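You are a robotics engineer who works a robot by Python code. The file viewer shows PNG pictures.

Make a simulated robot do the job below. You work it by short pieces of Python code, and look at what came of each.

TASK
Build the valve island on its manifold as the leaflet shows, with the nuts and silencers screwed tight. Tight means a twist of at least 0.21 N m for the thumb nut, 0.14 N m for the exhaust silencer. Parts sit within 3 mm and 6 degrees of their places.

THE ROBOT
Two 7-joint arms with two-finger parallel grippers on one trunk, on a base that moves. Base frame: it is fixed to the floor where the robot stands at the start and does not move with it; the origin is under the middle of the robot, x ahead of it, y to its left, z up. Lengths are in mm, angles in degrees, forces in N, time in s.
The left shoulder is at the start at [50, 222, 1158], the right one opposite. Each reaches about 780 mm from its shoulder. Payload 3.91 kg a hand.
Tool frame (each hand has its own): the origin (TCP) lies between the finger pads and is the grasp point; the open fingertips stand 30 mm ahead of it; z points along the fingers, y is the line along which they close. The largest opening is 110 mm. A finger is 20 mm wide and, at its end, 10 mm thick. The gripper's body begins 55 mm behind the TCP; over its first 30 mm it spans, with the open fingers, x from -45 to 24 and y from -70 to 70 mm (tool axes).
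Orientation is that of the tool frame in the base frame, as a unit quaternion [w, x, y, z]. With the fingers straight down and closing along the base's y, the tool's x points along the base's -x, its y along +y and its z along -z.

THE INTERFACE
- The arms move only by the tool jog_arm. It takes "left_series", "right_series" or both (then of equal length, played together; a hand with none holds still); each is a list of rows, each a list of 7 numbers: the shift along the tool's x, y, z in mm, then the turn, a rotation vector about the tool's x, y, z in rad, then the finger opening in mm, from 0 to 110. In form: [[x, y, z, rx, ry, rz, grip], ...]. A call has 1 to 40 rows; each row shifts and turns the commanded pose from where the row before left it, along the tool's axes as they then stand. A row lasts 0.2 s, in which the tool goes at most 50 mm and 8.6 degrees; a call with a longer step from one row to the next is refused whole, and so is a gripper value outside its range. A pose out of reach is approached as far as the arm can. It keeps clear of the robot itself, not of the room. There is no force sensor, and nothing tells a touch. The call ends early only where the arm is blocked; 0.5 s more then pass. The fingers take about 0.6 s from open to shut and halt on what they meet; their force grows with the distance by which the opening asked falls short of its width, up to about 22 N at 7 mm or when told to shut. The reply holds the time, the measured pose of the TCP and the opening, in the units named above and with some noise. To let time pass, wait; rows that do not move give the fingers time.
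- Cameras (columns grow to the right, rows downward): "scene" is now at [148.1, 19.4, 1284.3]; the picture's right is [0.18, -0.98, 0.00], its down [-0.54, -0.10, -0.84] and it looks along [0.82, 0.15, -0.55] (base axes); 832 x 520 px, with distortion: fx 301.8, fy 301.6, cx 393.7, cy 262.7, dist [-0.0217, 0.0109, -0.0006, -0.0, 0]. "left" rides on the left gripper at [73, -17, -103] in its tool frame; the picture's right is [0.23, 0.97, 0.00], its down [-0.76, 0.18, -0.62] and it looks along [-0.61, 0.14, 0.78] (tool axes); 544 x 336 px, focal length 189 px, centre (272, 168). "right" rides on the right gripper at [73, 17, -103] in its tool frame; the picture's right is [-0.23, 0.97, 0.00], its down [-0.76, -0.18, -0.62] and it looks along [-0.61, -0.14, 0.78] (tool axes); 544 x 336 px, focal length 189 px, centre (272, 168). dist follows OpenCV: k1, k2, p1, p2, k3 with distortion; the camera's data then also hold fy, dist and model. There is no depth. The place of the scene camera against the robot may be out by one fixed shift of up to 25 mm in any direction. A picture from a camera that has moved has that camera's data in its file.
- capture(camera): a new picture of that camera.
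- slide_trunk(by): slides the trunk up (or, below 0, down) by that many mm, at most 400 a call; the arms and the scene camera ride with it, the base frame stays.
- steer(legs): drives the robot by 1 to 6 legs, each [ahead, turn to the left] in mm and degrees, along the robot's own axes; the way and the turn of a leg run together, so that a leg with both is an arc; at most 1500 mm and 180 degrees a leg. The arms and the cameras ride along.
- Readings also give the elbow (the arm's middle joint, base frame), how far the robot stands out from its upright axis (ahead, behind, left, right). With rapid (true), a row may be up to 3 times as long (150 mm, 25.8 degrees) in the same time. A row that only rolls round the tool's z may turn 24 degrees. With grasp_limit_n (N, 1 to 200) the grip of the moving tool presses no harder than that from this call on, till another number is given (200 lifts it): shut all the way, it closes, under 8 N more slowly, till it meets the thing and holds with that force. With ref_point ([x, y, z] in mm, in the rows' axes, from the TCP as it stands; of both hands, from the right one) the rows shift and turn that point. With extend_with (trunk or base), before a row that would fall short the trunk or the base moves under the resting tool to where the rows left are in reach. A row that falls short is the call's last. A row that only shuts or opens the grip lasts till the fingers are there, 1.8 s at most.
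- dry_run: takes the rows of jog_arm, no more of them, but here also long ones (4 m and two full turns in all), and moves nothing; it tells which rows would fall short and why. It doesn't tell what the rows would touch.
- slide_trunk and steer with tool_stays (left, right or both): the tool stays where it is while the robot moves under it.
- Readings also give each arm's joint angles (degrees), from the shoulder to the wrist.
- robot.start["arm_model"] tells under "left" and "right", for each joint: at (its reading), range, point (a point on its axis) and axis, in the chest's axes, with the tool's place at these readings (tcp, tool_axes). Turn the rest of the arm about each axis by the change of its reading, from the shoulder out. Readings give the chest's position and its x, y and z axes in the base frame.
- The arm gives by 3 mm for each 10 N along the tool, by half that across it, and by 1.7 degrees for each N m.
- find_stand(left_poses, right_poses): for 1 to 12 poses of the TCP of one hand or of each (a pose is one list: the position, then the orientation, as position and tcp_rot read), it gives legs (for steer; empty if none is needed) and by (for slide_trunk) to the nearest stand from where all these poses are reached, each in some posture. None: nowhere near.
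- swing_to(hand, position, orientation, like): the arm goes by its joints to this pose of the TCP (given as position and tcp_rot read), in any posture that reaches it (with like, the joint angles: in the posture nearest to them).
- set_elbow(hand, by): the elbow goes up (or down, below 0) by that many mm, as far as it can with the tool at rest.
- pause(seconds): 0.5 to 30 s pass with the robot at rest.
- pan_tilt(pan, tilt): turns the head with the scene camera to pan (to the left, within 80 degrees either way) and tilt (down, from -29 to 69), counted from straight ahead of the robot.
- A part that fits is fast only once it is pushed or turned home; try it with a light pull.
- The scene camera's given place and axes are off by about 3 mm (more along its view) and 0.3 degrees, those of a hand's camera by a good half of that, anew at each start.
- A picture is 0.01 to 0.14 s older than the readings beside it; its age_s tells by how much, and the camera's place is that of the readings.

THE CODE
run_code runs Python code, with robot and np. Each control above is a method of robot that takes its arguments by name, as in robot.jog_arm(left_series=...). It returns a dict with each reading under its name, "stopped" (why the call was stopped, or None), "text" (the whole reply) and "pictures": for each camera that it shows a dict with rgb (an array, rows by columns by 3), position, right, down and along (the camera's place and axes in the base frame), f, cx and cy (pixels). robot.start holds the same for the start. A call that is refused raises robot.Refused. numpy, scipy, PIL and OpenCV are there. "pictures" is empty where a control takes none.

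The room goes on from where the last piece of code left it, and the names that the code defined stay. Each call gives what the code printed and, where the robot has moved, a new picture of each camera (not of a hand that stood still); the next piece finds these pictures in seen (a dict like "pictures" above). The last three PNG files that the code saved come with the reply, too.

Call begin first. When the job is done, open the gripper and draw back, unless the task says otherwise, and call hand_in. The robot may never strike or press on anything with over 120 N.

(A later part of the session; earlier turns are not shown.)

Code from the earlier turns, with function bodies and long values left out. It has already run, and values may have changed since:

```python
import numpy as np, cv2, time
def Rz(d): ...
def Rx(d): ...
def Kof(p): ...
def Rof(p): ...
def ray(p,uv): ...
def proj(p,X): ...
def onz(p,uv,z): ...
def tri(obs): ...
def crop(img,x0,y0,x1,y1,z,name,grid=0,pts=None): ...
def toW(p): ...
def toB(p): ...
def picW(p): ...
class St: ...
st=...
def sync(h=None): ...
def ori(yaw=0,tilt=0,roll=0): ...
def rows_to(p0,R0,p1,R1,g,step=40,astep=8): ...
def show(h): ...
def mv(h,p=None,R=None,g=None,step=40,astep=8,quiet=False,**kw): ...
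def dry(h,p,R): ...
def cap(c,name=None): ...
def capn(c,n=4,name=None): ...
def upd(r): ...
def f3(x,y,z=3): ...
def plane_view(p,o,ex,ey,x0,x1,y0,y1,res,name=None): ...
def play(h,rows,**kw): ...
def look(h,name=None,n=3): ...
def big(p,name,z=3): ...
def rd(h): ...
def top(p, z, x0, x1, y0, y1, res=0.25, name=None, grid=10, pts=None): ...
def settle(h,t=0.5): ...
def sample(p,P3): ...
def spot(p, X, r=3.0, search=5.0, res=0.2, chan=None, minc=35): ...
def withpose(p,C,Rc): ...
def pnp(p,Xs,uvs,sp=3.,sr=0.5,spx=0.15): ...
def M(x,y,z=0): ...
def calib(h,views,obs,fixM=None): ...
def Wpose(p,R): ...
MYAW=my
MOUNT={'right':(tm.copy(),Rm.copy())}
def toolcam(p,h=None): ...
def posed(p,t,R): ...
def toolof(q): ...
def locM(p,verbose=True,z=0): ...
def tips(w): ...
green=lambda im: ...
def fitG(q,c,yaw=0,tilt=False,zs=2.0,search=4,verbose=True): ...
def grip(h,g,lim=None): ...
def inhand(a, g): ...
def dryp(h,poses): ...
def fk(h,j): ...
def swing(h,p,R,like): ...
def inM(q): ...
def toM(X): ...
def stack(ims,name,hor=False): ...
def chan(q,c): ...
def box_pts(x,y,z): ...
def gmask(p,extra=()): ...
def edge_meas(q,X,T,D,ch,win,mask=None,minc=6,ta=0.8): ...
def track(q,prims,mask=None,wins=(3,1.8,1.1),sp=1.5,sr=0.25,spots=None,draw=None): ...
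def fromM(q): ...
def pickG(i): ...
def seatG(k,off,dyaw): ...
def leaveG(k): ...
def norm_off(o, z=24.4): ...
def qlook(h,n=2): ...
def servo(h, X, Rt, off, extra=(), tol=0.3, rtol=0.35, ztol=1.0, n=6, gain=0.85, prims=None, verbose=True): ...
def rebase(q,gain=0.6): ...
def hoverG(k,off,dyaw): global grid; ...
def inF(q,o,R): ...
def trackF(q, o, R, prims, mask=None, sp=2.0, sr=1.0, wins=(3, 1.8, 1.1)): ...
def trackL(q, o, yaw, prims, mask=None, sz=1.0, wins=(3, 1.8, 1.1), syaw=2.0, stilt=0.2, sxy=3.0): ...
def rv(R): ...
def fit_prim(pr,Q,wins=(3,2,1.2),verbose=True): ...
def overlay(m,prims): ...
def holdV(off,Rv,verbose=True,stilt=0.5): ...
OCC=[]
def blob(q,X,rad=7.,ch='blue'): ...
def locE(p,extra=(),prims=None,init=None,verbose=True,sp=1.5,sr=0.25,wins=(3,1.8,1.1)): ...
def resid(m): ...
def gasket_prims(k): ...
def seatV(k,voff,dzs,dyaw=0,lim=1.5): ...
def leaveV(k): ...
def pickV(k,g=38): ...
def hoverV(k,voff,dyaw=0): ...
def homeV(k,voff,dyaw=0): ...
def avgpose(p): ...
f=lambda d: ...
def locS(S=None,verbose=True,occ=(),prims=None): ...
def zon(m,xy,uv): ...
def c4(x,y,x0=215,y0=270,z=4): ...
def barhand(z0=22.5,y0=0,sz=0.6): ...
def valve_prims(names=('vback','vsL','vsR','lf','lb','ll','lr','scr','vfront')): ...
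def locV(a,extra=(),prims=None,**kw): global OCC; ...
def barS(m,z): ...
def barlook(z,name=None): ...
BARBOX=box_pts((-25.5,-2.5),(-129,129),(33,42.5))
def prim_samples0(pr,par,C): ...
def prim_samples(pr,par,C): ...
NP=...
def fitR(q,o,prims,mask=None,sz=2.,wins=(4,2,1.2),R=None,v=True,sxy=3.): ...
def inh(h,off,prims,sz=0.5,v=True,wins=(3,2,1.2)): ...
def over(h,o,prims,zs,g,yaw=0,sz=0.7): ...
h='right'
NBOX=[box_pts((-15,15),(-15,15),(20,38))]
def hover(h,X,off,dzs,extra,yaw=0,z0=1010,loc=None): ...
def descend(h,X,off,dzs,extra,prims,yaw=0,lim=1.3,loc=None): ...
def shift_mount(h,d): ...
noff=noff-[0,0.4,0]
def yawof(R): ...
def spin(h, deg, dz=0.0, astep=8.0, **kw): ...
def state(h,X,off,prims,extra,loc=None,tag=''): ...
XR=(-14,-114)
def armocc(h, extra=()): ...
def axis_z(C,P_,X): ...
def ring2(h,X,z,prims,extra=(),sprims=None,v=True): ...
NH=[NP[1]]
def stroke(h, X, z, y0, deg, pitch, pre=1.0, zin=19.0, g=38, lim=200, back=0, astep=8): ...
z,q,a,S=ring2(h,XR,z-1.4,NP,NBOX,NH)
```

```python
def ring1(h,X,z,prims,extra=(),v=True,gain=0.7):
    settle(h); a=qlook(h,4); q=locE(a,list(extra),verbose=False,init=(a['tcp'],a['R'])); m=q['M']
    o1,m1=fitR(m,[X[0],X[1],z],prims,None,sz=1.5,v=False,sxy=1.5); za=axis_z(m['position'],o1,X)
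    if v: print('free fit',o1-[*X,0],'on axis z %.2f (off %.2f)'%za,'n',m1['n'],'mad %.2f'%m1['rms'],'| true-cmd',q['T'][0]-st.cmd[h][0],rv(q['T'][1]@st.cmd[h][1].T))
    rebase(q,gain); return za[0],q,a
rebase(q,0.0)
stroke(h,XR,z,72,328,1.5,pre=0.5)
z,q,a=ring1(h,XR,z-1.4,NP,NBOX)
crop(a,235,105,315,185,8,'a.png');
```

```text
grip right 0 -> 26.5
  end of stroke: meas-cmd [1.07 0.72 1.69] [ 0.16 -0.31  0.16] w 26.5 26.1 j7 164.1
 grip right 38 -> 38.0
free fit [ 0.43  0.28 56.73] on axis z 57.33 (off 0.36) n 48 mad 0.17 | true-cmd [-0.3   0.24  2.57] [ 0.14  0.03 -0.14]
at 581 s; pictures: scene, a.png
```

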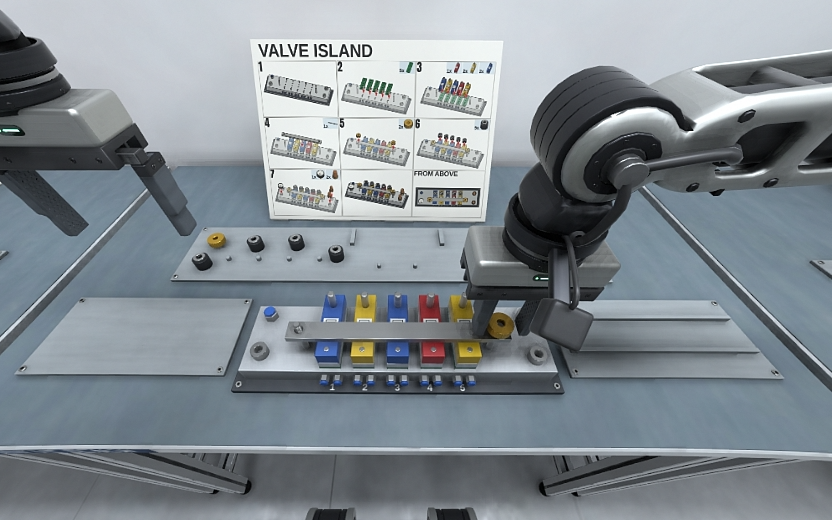

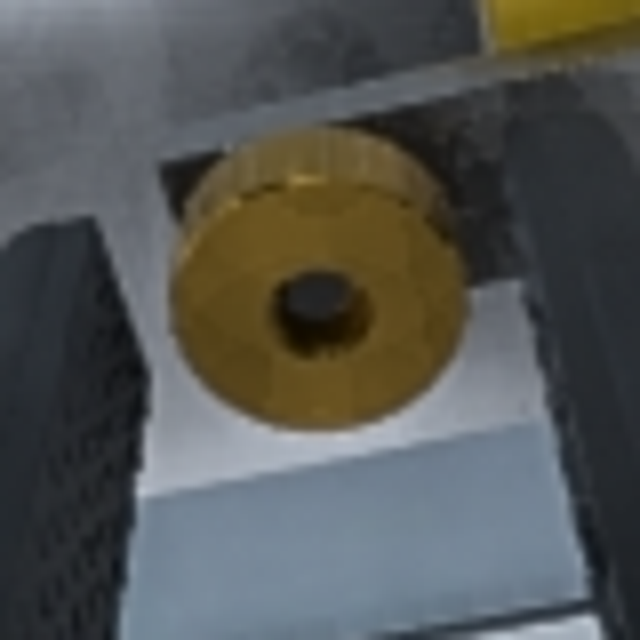

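```python
def stroke2(h,X,z,y0,segs,pitch,zin=19.,g=38,lim=200,pre=0.5,back=0,astep=6):
    c,Rc=st.cmd[h]
    mv(h,M(X[0],X[1],z+zin),Rc,step=3,quiet=True)
    spin(h,st.yaw-y0,0,astep=20); settle(h); c,Rc=st.cmd[h]; print('  open: lag',rv(st.meas[h][1]@Rc.T))
    grip(h,0,lim); yw=y0
    if pre: play(h,[[0,0,pre,0,0,0,0.]]); c,Rc=st.cmd[h]; st.cmd[h]=(c+Rc@[0,0,pre],Rc)
    for d in segs:
        spin(h,d,pitch*d/360,astep=astep); yw-=d; c,Rc=st.cmd[h]; l0=rv(st.meas[h][1]@Rc.T)[2]; settle(h); p=cap(h)
        Rcam=Rof(p).T@MOUNT[h][1]
        print('  yaw',yw,'meas-cmd',st.meas[h][0]-c,'lag now %.2f'%l0,'settled',rv(st.meas[h][1]@Rc.T),'cam %.2f'%rv(Rcam@Rc.T)[2],'w',st.w[h])
    grip(h,g,200); settle(h); p=cap(h); print('  let go: lag',rv(st.meas[h][1]@Rc.T),'cam %.2f'%rv(Rof(p).T@MOUNT[h][1]@Rc.T)[2])
    spin(h,yw-back,0,astep=20); st.yaw=back
stroke2(h,XR,z,72,[36]*9,1.0)
z,q,a=ring1(h,XR,z-0.7,NP,NBOX)
crop(a,235,105,315,185,8,'a.png');
```

```text
open: lag [-0.26 -0.02  0.07]
 grip right 0 -> 26.5
  yaw 36 meas-cmd [ 0.42 -0.34  0.72] lag now 0.06 settled [-0.25 -0.12  0.06] cam 0.43 w 26.4
  yaw 0 meas-cmd [ 0.39 -0.12  0.72] lag now -0.05 settled [-0.05  0.02 -0.05] cam 0.25 w 26.4
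  yaw -36 meas-cmd [ 0.42 -0.03  0.62] lag now -0.19 settled [0.11 0.08 0.04] cam 0.18 w 26.4
  yaw -72 meas-cmd [0.54 0.04 0.62] lag now 0.15 settled [ 0.3  -0.08  0.15] cam 0.60 w 26.4
  yaw -108 meas-cmd [ 0.74 -0.02  0.62] lag now 0.39 settled [ 0.21 -0.17  0.39] cam 0.54 w 26.3
  yaw -144 meas-cmd [-0.19  0.37 -0.28] lag now 0.31 settled [ 0.11 -0.17  0.06] cam 0.45 w 26.3
  yaw -180 meas-cmd [-0.15  0.15 -0.28] lag now 0.06 settled [ 0.13 -0.36  0.06] cam 0.50 w 26.3
  yaw -216 meas-cmd [-0.21 -0.05 -0.38] lag now 0.04 settled [ 0.1  -0.17  0.04] cam 0.32 w 26.3
  yaw -252 meas-cmd [-0.43 -0.08 -0.38] lag now 0.31 settled [ 0.14 -0.24  0.31] cam 0.70 w 26.3
 grip right 38 -> 38.0
  let go: lag [ 0.22 -0.32  0.31] cam 0.67
free fit [ 0.48  0.29 55.59] on axis z 56.26 (off 0.39) n 49 mad 0.26 | true-cmd [0.27 0.04 1.29] [-0.26 -0.   -0.  ]
at 607 s; pictures: scene, a.png
```

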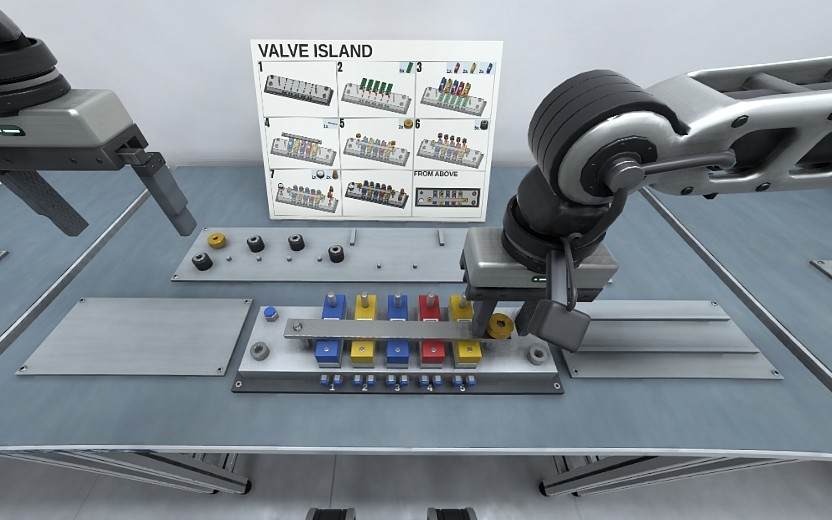

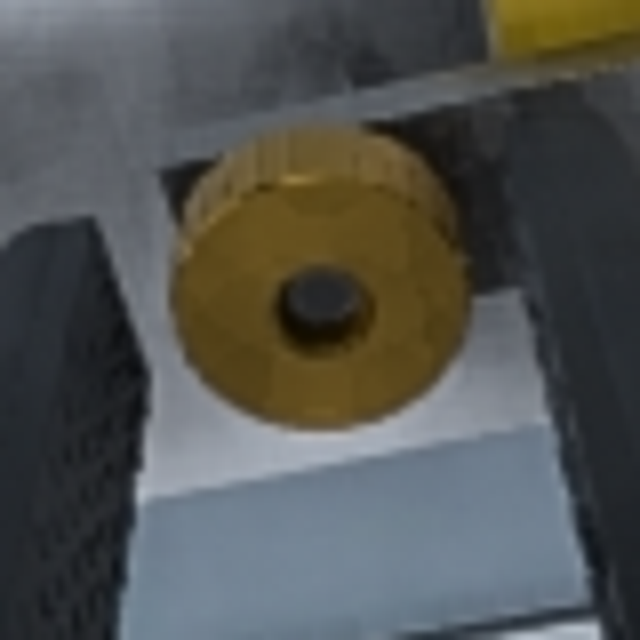

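```python
stroke2(h,XR,z,72,[36]*9,0.8)
z,q,a=ring1(h,XR,z-0.7,NP,NBOX)
crop(a,235,105,315,185,8,'a.png');
```

```text
open: lag [-0.02 -0.12  0.07]
 grip right 0 -> 26.0
  yaw 36 meas-cmd [-0.72 -1.35  0.88] lag now 0.16 settled [ 0.05 -0.1   0.16] cam 0.51 w 26.0
  yaw 0 meas-cmd [ 0.09  0.28 -0.44] lag now 0.18 settled [-0.03 -0.3   0.18] cam 0.45 w 26.0
  yaw -36 meas-cmd [ 0.28  0.54 -0.46] lag now 0.04 settled [ 0.19 -0.12  0.04] cam 0.40 w 26.0
  yaw -72 meas-cmd [ 0.53  0.67 -0.58] lag now 0.16 settled [ 0.33 -0.08  0.06] cam 0.37 w 26.0
  yaw -108 meas-cmd [-0.2  -0.67  1.5 ] lag now 0.07 settled [ 0.34 -0.32 -0.09] cam 0.25 w 26.0
  yaw -144 meas-cmd [ 0.03 -0.95  1.48] lag now 0.06 settled [ 0.42 -0.27  0.06] cam 0.27 w 26.0
  yaw -180 meas-cmd [ 0.16 -1.2   1.46] lag now -0.16 settled [ 0.31 -0.36 -0.16] cam 0.26 w 26.0
  yaw -216 meas-cmd [ 1.41 -0.22  0.14] lag now 0.04 settled [ 0.34 -0.32 -0.07] cam 0.22 w 26.0
  yaw -252 meas-cmd [ 1.16 -0.36  0.12] lag now 0.06 settled [ 0.24 -0.32  0.06] cam 0.46 w 26.0
 grip right 38 -> 37.9
  let go: lag [ 0.24 -0.32  0.06] cam 0.57
free fit [ 0.22  0.22 54.83] on axis z 55.13 (off 0.26) n 47 mad 0.20 | true-cmd [-0.03 -0.57  1.54] [ 0.26 -0.04  0.03]
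at 633 s; pictures: scene, a.png
```

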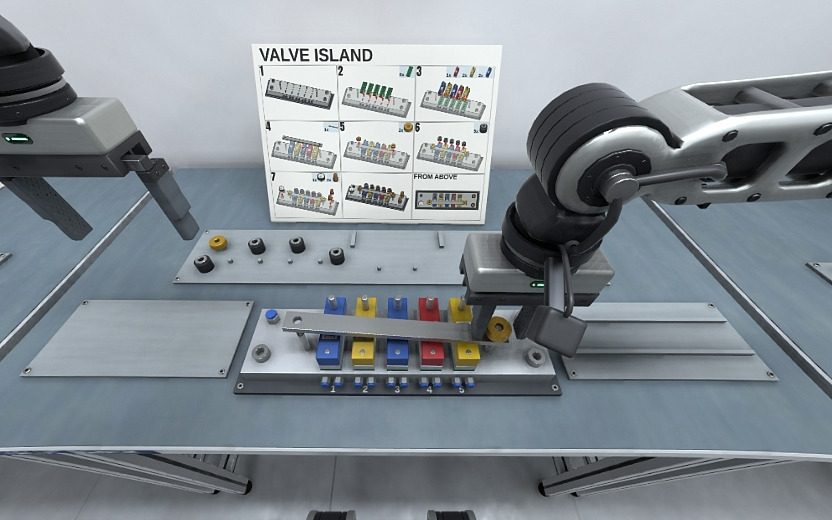

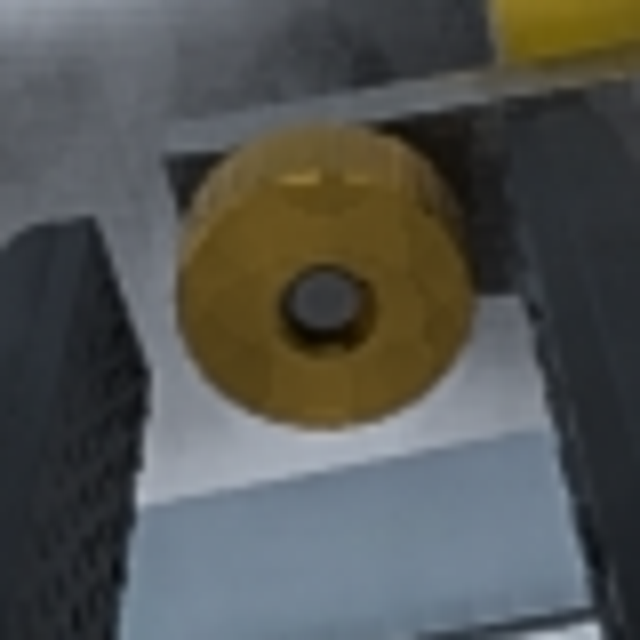

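```python
S=capn('scene',4); ms=locS(S,True,occ=armocc(h)+[box_pts((-26,-2),(-130,130),(33,62))])
crop(S,240,280,540,400,5,'a.png',10,proj(ms,[(-14,114,53),(-14,114,41.7)]))
crop(S,270,300,330,360,16,'b.png',10,proj(ms,[(-14,114,z_) for z_ in(41.7,53,58)]))
crop(a,200,0,544,200,4.4,'c.png',20)
print(st.last['text'])
```

```text
locS n 145 mad 0.12 [-0.5   0.19 -0.55 -0.05 -0.02 -0.43] [0.72 1.   1.14 0.18 0.19 0.09]
{'front': (61, -0.02), 'back': (11, -0.03), 'endL': (22, 0.06), 'cap': (16, 0.07), 'gaugeH': (13, -0.17), 'studL': (2, 0.09), 'bossG': (10, -0.05), 'scr-11': (10, -0.04)}
t: 632.6
left_position: [641.7, 378.8, 1058.5]
left_tcp_rot: [-0.002, -0.148, 0.989, -0.001]
left_grip_width: 109.9
left_joint angles: [91.9, 64.9, -76.4, 115.3, -82.2, 103.6, -128.6]
left_elbow: [398.0, 519.7, 1176.7]
right_position: [692.1, -25.9, 970.7]
right_tcp_rot: [-0.003, -0.141, 0.99, 0.002]
right_grip_width: 37.9
right_joint angles: [94.6, 43.0, -96.6, 130.8, -89.4, 85.0, -91.5]
right_elbow: [744.8, -310.9, 1183.6]
trunk travel left (down, up): [-411.0, 72.0]
robot x, y, heading: [360.8, 2.2, 17.0]
stands out: [431.0, 293.0, 550.0, 472.0]
chest position: [356.7, 0.5, 1170.2]
chest axes: [[0.9559, 0.2937, 0.0], [-0.2937, 0.9559, 0.0], [0.0, 0.0, 1.0]]
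head pan, tilt: [0.1, 48.0]
at 633 s; pictures: a.png, b.png, c.png
```

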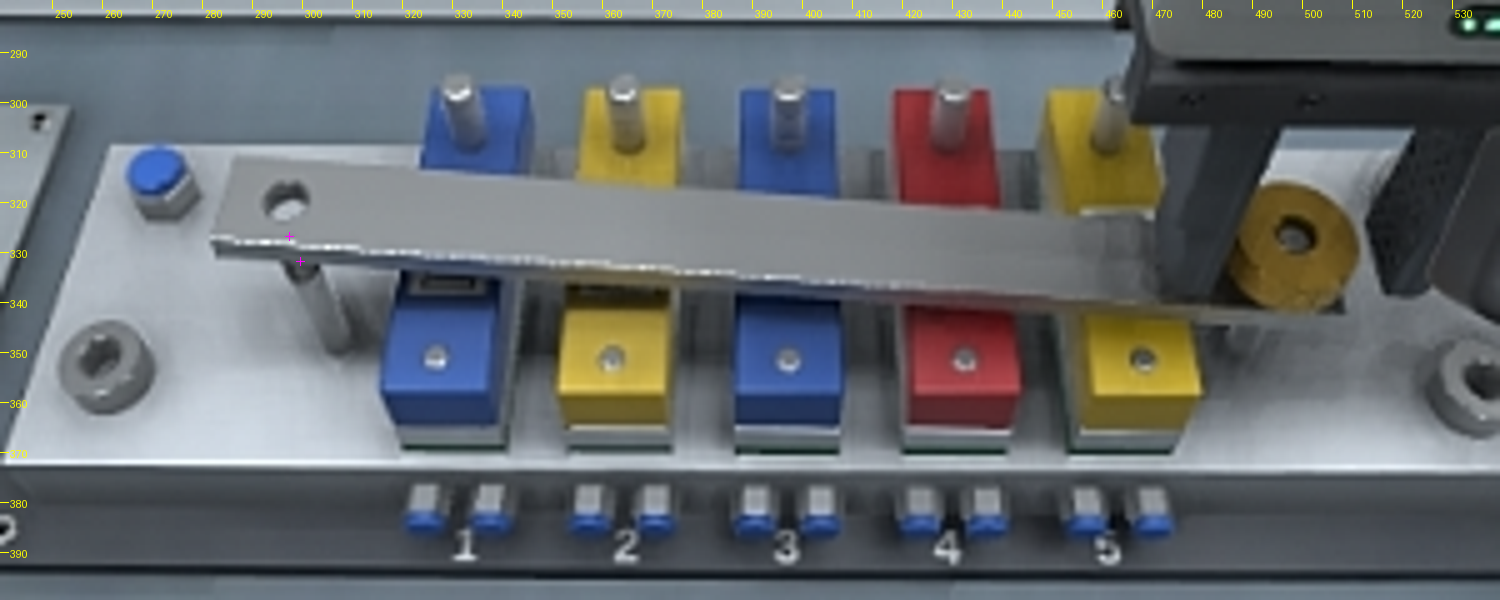

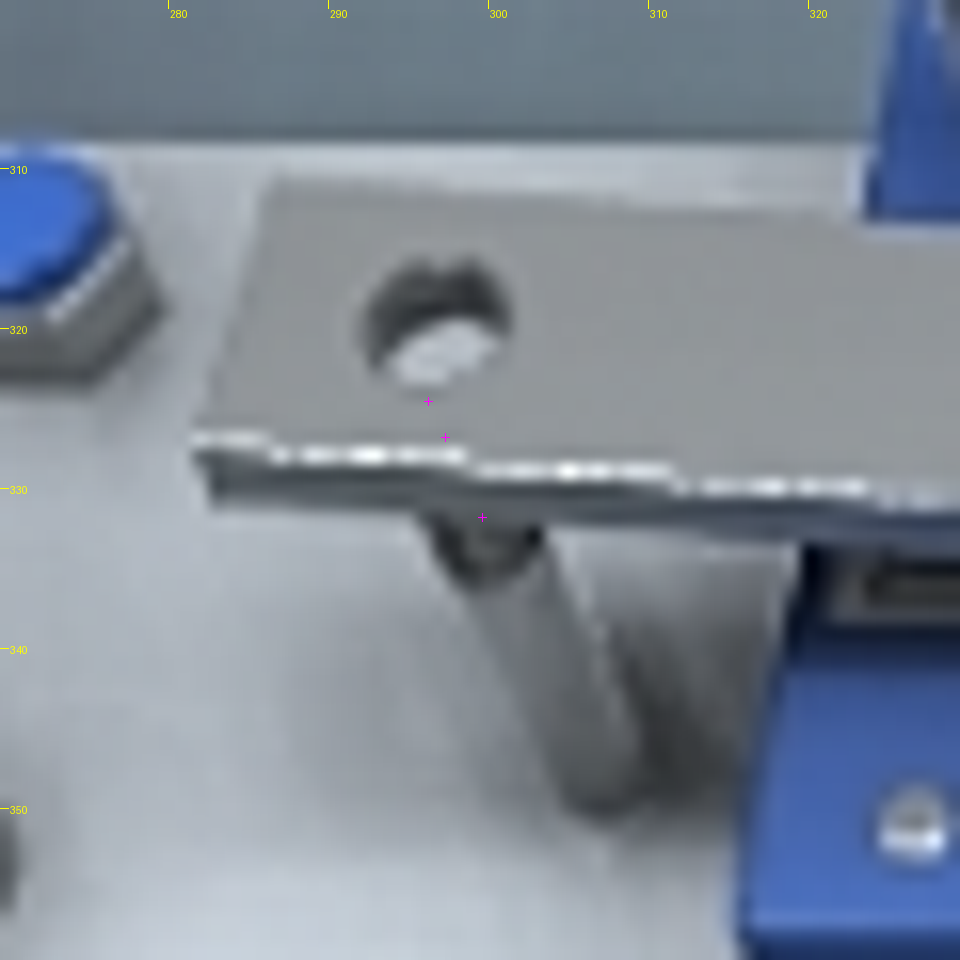

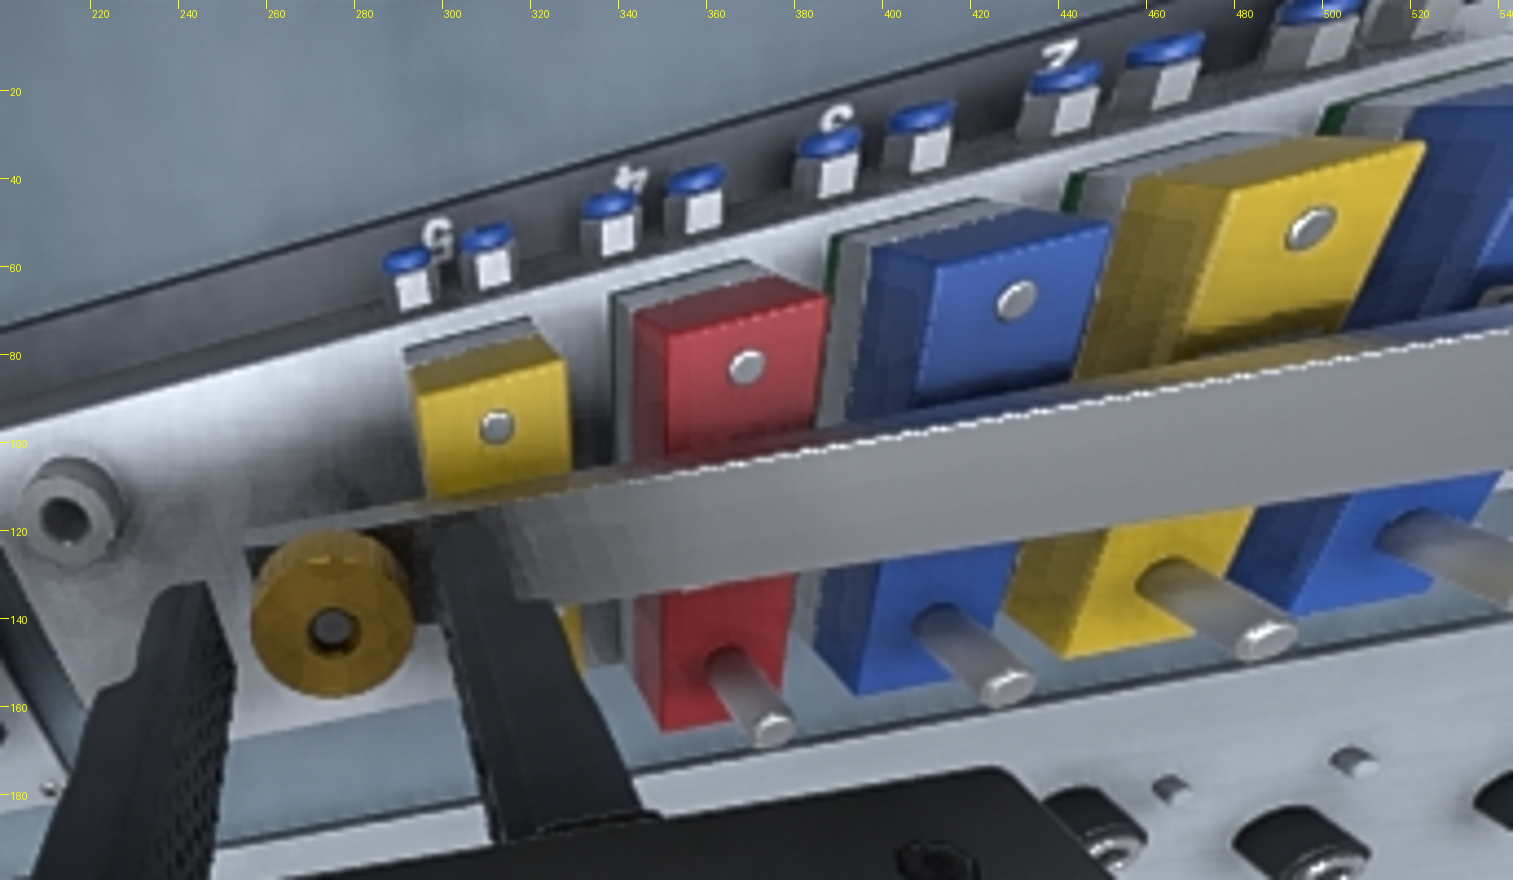

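```python
def holeL(S=None,z0=64,v=True):
    S=S or capn('scene',4); ms=locS(S,False,occ=armocc('right')+[box_pts((-28,0),(-130,130),(33,66))])
    global uvh
    Pg=onz(ms,uvh,z0); pr=dict(name='hole',k='circ',p=[Pg[0],Pg[1],z0,4.9],s=1,n=20,minc=4,sg=[3,3,.001,.2]); mm=dict(ms); mm['mask']=None
    par=fit_prim(pr,[mm],wins=(2.5,1.5,1.1),verbose=False); uvh=proj(ms,par[:3])
    best=None
    for z in np.arange(38,75,0.1):
        Q=onz(ms,uvh,z); th=(z-41.7)/206; ye=-114.3+228*np.cos(th)-8*np.sin(th)*0.5
        if best is None or abs(Q[1]-ye)<best[0]: best=(abs(Q[1]-ye),Q)
    if v: print('left hole',best[1],'uv',uvh,'| at z0',onz(ms,uvh,z0))
    return best[1],ms,S
uvh=np.array([296.8,319.3]); Q,ms,S=holeL(S)
# the bar's edges in the hand picture
m=q['M']; ed=[(360,104.0),(440,89.7),(540,71.5)]
def c44(x,y): return ((x+.5)/4.4-.5+200,(y+.5)/4.4-.5)
for xy in[(700,468),(1000,412),(1500,330)]:
    u=c44(*xy); d=ray(m,u); C=m['position']
    for th in(0.10,0.115):
        s=(41.7+th*(C[1]+92.5)-C[2])/(d[2]-th*d[1]); print(th,C+s*d,end='  ')
    print()
```

```text
left hole [-12.64 111.69  65.7 ] uv [296.74 320.07] | at z0 [-11.61 112.33  64.  ]
0.1 [-23.76 -50.41  45.91]  0.115 [-24.05 -50.63  46.52]  
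0.1 [-23.83  -8.44  50.11]  0.115 [-24.4   -9.26  51.27]  
0.1 [-22.31  50.58  56.01]  0.115 [-23.29  48.28  57.89]
at 633 s; pictures: none, as the robot has not moved
```

```python
mv(h,M(XR[0],XR[1],z+20.5),st.cmd[h][1],step=3,quiet=True)
spin(h,180,0,astep=20); st.yaw=-180; settle(h); grip(h,0,200)
ims=[]
for i in range(3):
    spin(h,-30,0,astep=5); st.yaw+=30; settle(h)
    uvh=uvh+[0.2,0.7]; Q,ms,S=holeL(z0=Q[2]-1.6); ims.append(crop(S,278,305,318,350,12,None,0,proj(ms,[(-14,114,53),(-14,114,Q[2])])))
stack(ims,'a.png',True);
```

```text
grip right 0 -> 26.0
left hole [-10.69 112.04  63.2 ] uv [298.48 322.25] | at z0 [-11.22 111.72  64.1 ]
left hole [ -8.7  112.33  61.  ] uv [299.09 321.68] | at z0 [ -9.06 112.11  61.6 ]
left hole [ -8.33 112.32  61.1 ] uv [298.97 320.95] | at z0 [ -7.31 112.94  59.4 ]
at 642 s; pictures: scene, right, a.png
```

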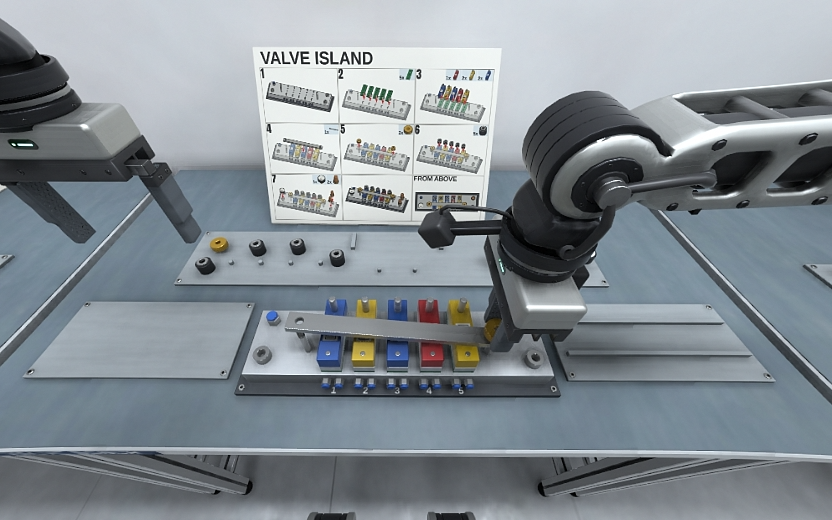

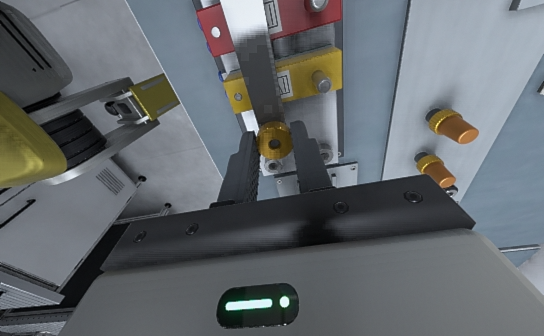

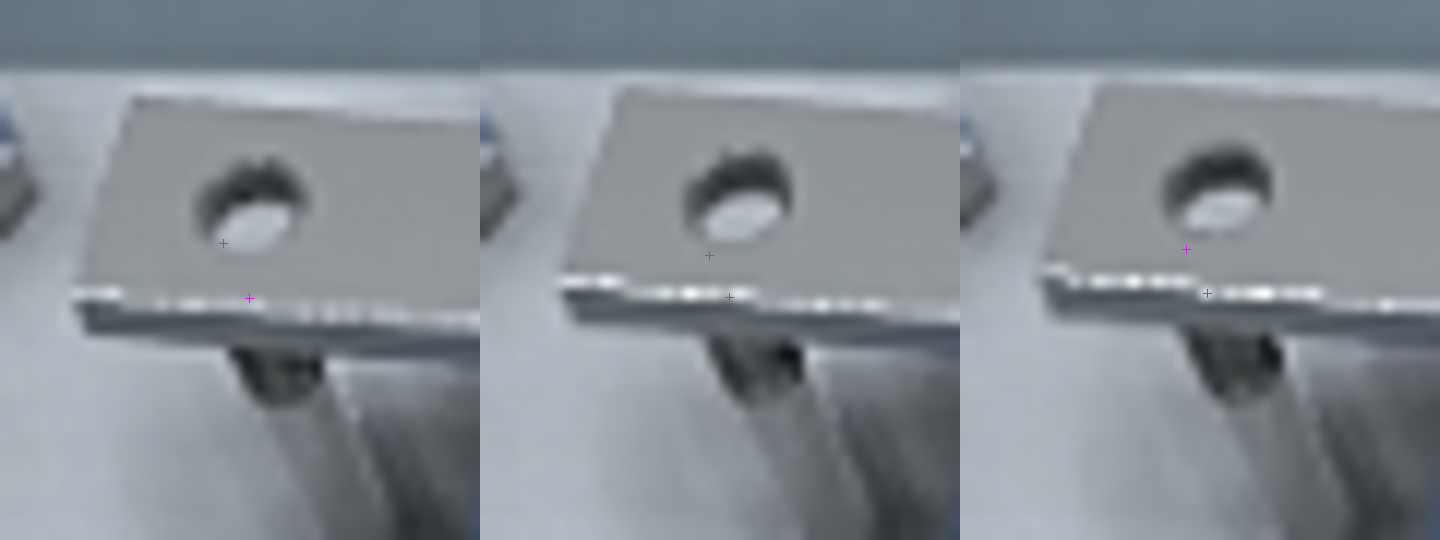

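```python
spin(h,-160,-0.55); st.yaw+=160; settle(h); show(h)
grip(h,38); spin(h,322,0,astep=20); st.yaw-=322
mv(h,st.cmd[h][0]+[0,0,1.0],quiet=True); settle(h); grip(h,0,200)
spin(h,-322,-1.1); st.yaw+=322; settle(h); grip(h,38)
spin(h,st.yaw,0,astep=20); st.yaw=0
z,q,a=ring1(h,XR,57.1,NP,NBOX)
Q,ms,S=holeL(z0=61)
crop(S,240,280,540,400,5,'a.png',10,proj(ms,[(-14,114,53),(-14,114,61)]));
```

```text
right pos [ 435.58 -122.29  972.3 ] err [ 1.25 -0.7   0.18] rerr [-0.2  -0.34  0.02] w 26.0 j [  93.    42.7  -95.8  130.9  -90.9   85.8 -161. ] t 647.3
 grip right 38 -> 38.3
 grip right 0 -> 26.1
 grip right 38 -> 38.0
free fit [ 0.4   0.23 56.6 ] on axis z 57.16 (off 0.31) n 48 mad 0.34 | true-cmd [-0.53  0.58 -1.37] [-0.16 -0.14 -0.02]
left hole [ -8.72 112.26  61.6 ] uv [299.03 321.24] | at z0 [ -8.36 112.48  61.  ]
at 665 s; pictures: scene, right, a.png
```

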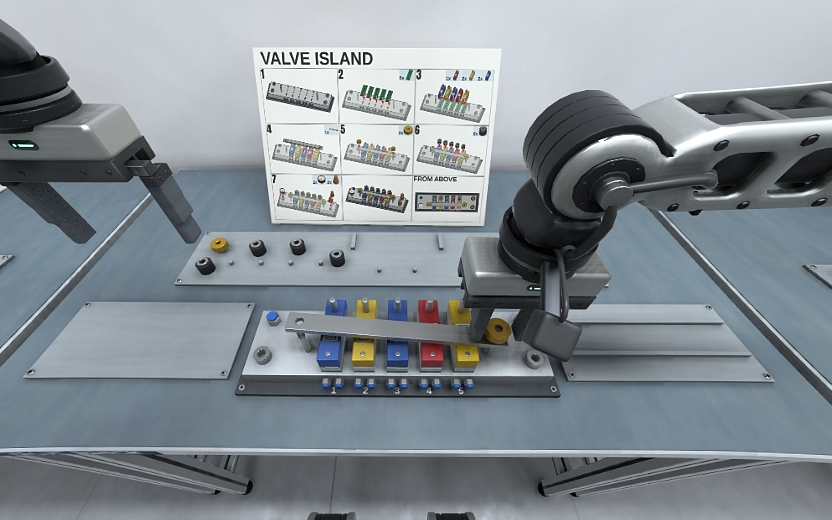

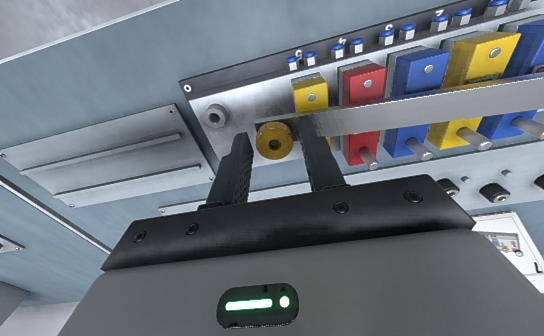

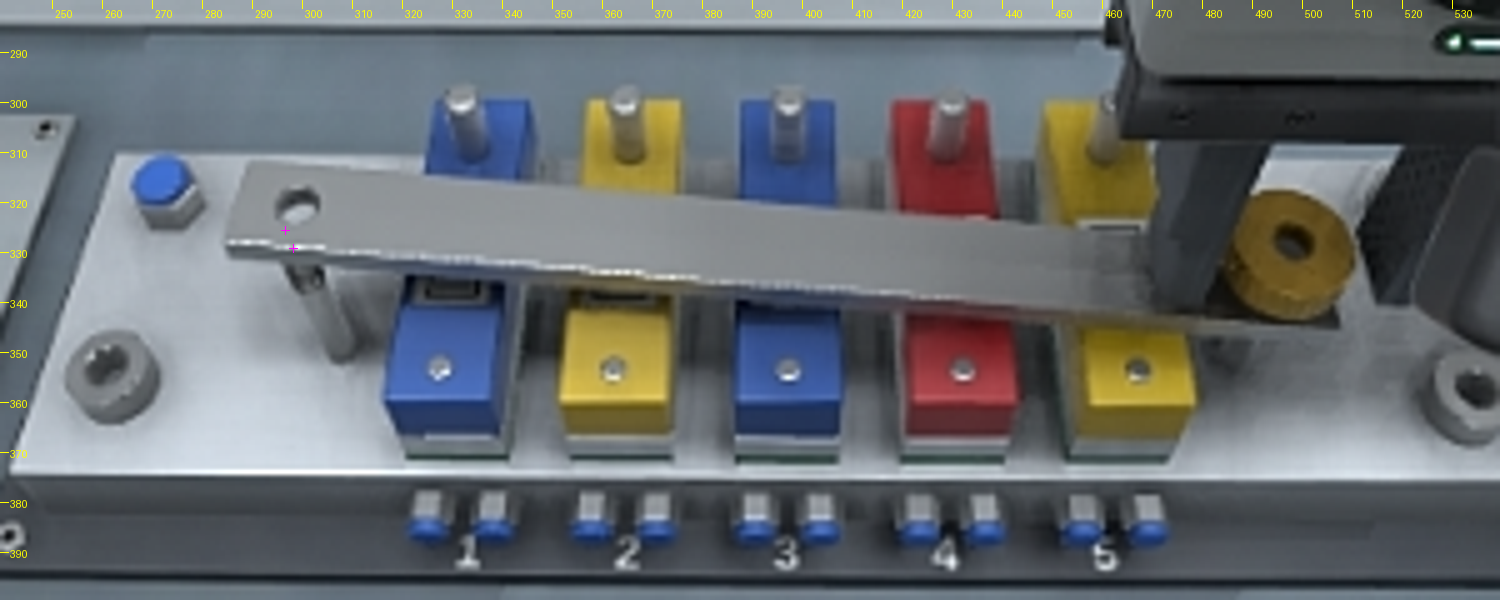

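```python
mv('left',[520,350,1060],ori(),step=30,quiet=True)
mv(h,st.cmd[h][0]+[0,0,20],step=6,quiet=True); mv(h,st.cmd[h][0]*[1,1,0]+[0,0,1025],step=15,quiet=True)
mv(h,M(-10,56,125),ori(-90+MYAW),g=40,step=25,quiet=True)
mv(h,M(-10,56,100),step=8); settle(h); a=look(h,'b2')
OCC=[b for b in OCC if b is not BARBOX]; BARUP=box_pts((-26,4),(-129,129),(33,63)); OCC.append(BARUP)
q=locV(a); resid(q['M']); m=q['M']
crop(m,120,0,420,200,5,'a.png',20,np.r_[m['res'][2]])
top(m,61,-40,25,70,140,0.07,'b.png',pts=[(-14,114)])
```

```text
right pos [442.02  47.23 995.1 ] err [ 2.03 -1.13 -0.84] rerr [-0.11  0.34 -0.02] w 40.2 j [101.6   7.2 -96.2 106.9 -80.   82.2   9. ] t 672.0
b2 cam-meas [  73.28   17.01 -104.03] cam-cmd [  72.33   19.22 -103.06]
locE n 72 0 mad 0.16 sd [0.27 0.27 0.24] true [441.52  47.89 995.37] -cmd [ 1.53 -0.47 -0.58] [-0.06  0.16  0.06]
{'front': (17, 0.04), 'v0': (38, -0.06), 'v1': (5, 0.08), 'v2': (12, -0.13)}
at 673 s; pictures: scene, right, left, a.png, b.png
```

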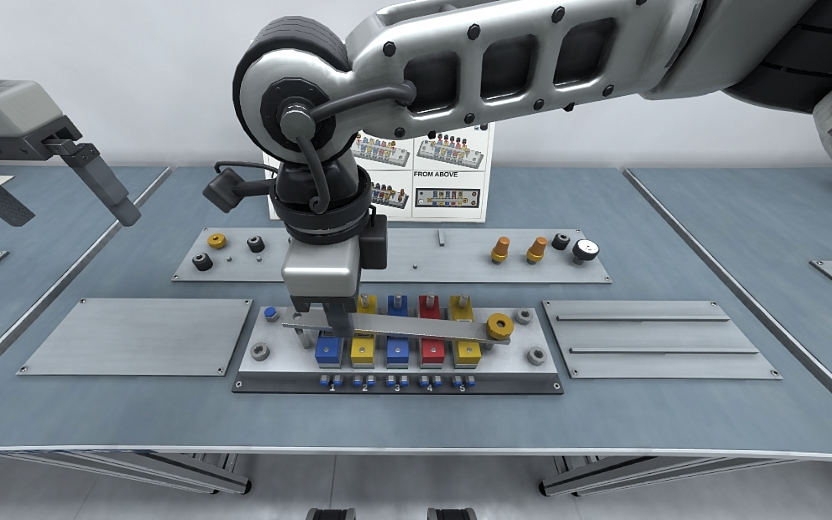

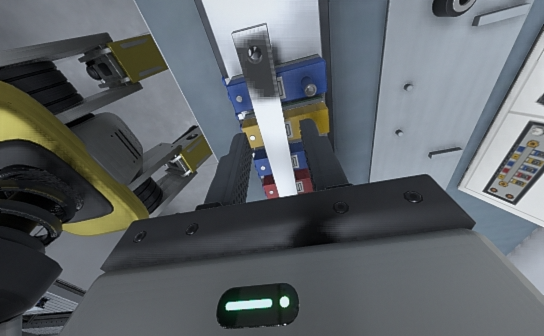

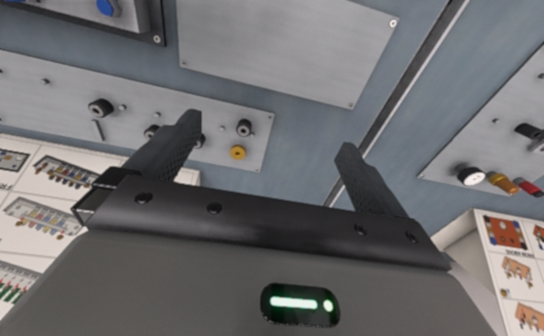

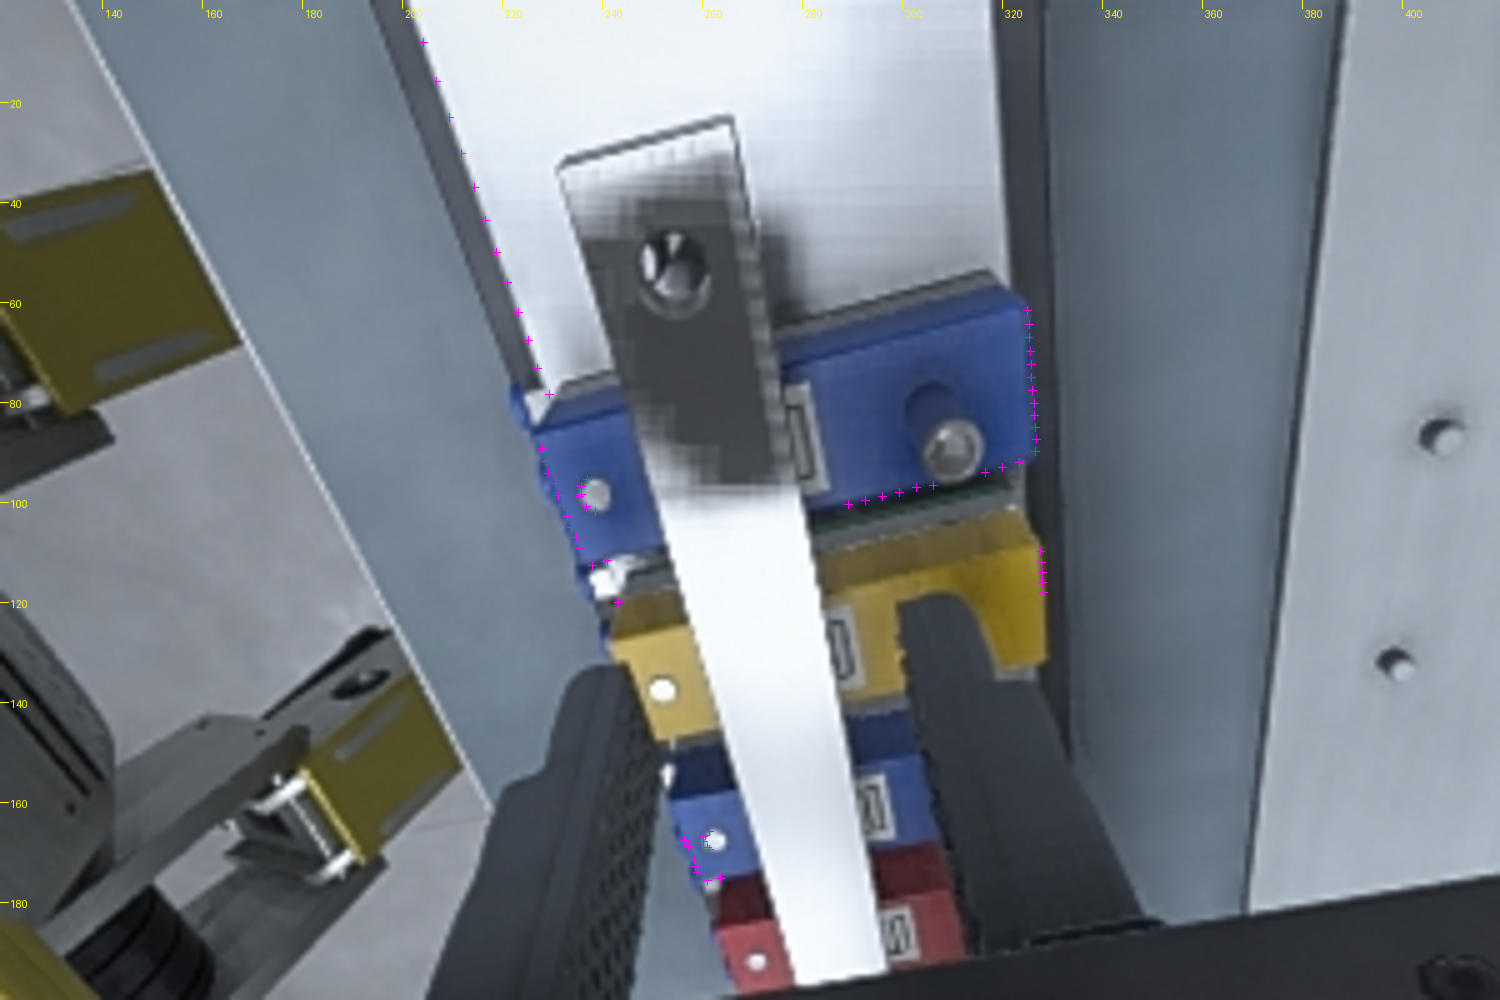

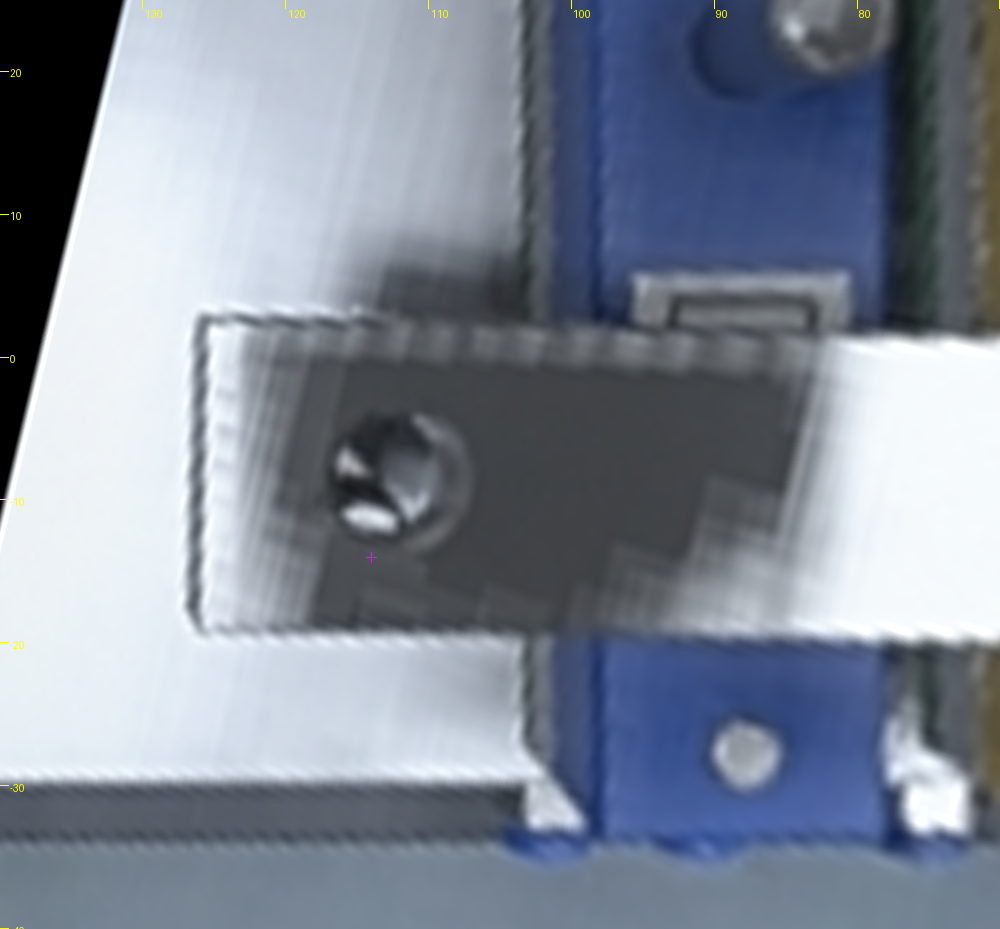

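```python
rebase(q,0.8)
def bar_tool(th,psi,dy,lift=0.,zin=23.):
    pv=np.array([-14,-92.5,33.7]); ax=np.array([-14,-114,0.])
    p=np.array([-14,56,41.7+zin]); p=pv+Rx(th)@(p-pv); p=ax+Rz(psi)@(p-ax)+[0,dy,lift]
    return M(*p), Rz(MYAW)@Rz(psi)@Rx(th)@ori(-90)
TH=5.37
p_,R_=bar_tool(TH,-1.37,-0.4,8); mv(h,p_,R_,g=34,step=5); settle(h)
a=qlook(h,3); q=locV(a); rebase(q,0.6); o,Rb,mb=barhand(31,0,1.5)
p_,R_=bar_tool(TH,-1.37,-0.4,0); mv(h,p_,R_,step=3); settle(h); o,Rb,mb=barhand(23,0,1.5)
assert abs(o[1])<1.5 and abs(o[2]-23)<2
grip(h,0,200); settle(h); o,Rb,mb=barhand(23,0,1.0)
p_,R_=bar_tool(TH+0.25,-0.7,0.1,0); mv(h,p_,R_,step=1,quiet=True)
p_,R_=bar_tool(TH+0.25,0,0.6,0); mv(h,p_,R_,step=1); settle(h)
a=qlook(h,3); q=locV(a); m=q['M']
top(m,61.5,-40,15,85,140,0.06,'b.png',pts=[(-14,114)])
crop(m,225,20,290,85,14,'a.png',10,proj(m,[(-14,114,53)]))
uvh=np.array([297.5,325.]); Q,ms,S=holeL(z0=61.5)
```

```text
right pos [439.67  45.02 984.  ] err [-0.26  0.66  1.59] rerr [ 0.06 -0.32  0.05] w 34.3 j [ 99.5  11.1 -96.8 111.5 -84.5  76.7  11.5] t 673.6
locE n 66 0 mad 0.15 sd [0.25 0.24 0.24] true [439.83  44.54 982.72] -cmd [-0.1   0.18  0.32] [ 0.15 -0.28 -0.04]
bar in hand [-0.01 -0.52 33.9 ] rot about tool axes [-0.09 -0.26  0.49] 53 0.16 [2.   0.09 0.63 0.5  0.46 0.11]
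right pos [440.85  43.72 974.4 ] err [ 0.91 -0.64 -0.01] rerr [0.07 0.26 0.08] w 34.3 j [ 98.4  11.  -97.6 111.1 -85.1  76.2  11.2] t 674.9
bar in hand [-0.03 -0.66 25.73] rot about tool axes [-0.08 -0.37  0.44] 50 0.23 [2.   0.09 0.58 0.5  0.45 0.11]
Traceback (most recent call last):
  File "code102", line 11, in <module>
    assert abs(o[1])<1.5 and abs(o[2]-23)<2
           ^^^^^^^^^^^^^^^^^^^^^^^^^^^^^^^^
AssertionError
at 675 s; pictures: scene, right
```

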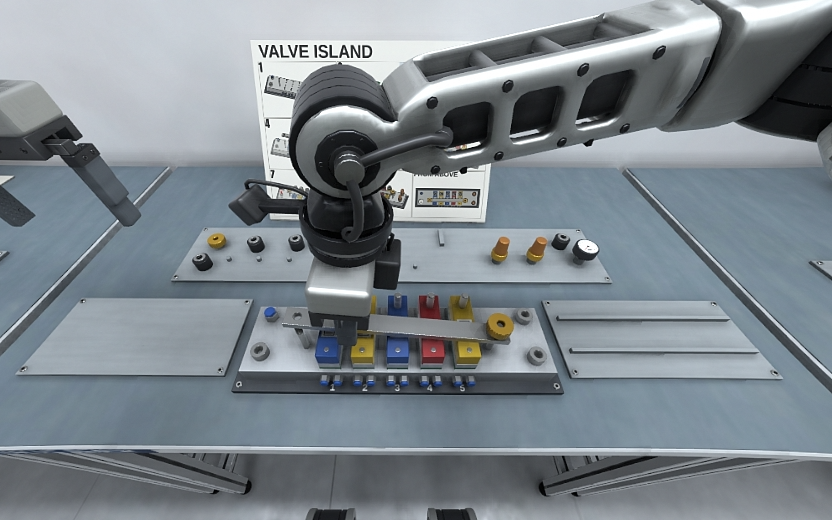

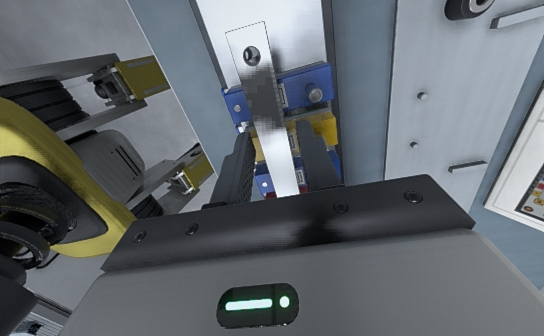

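```python
c,Rc=st.cmd[h]; mv(h,c+Rc@[0,-0.6,0.3],quiet=True); st.cmd[h]=(c,Rc); settle(h)
grip(h,0,200); settle(h); o,Rb,mb=barhand(24,0,1.0)
assert 20<st.w[h]<23
p_,R_=bar_tool(TH+0.25,-0.7,0.1,0); mv(h,p_,R_,step=1,quiet=True)
p_,R_=bar_tool(TH+0.25,0,0.6,0); mv(h,p_,R_,step=1); settle(h)
a=qlook(h,3); q=locV(a); m=q['M']
top(m,61.5,-40,15,85,140,0.06,'b.png',pts=[(-14,114)])
crop(m,220,22,285,87,14,'a.png',10,proj(m,[(-14,114,53)]))
```

```text
grip right 0 -> 21.6
bar in hand [-0.09 -0.44 26.17] rot about tool axes [-0.15 -0.62  0.14] 23 0.19 [2.   0.11 0.55 0.5  0.46 0.12]
right pos [436.38  43.83 975.9 ] err [ 0.42 -1.42  0.86] rerr [-0.14 -0.05 -0.16] w 21.6 j [ 98.6  11.  -97.5 112.2 -85.6  76.   11.2] t 679.2
locE n 64 0 mad 0.14 sd [0.2  0.24 0.24] true [435.7   44.49 974.29] -cmd [-0.26 -0.76 -0.74] [-0.02  0.01 -0.19]
at 680 s; pictures: scene, right, b.png, a.png
```

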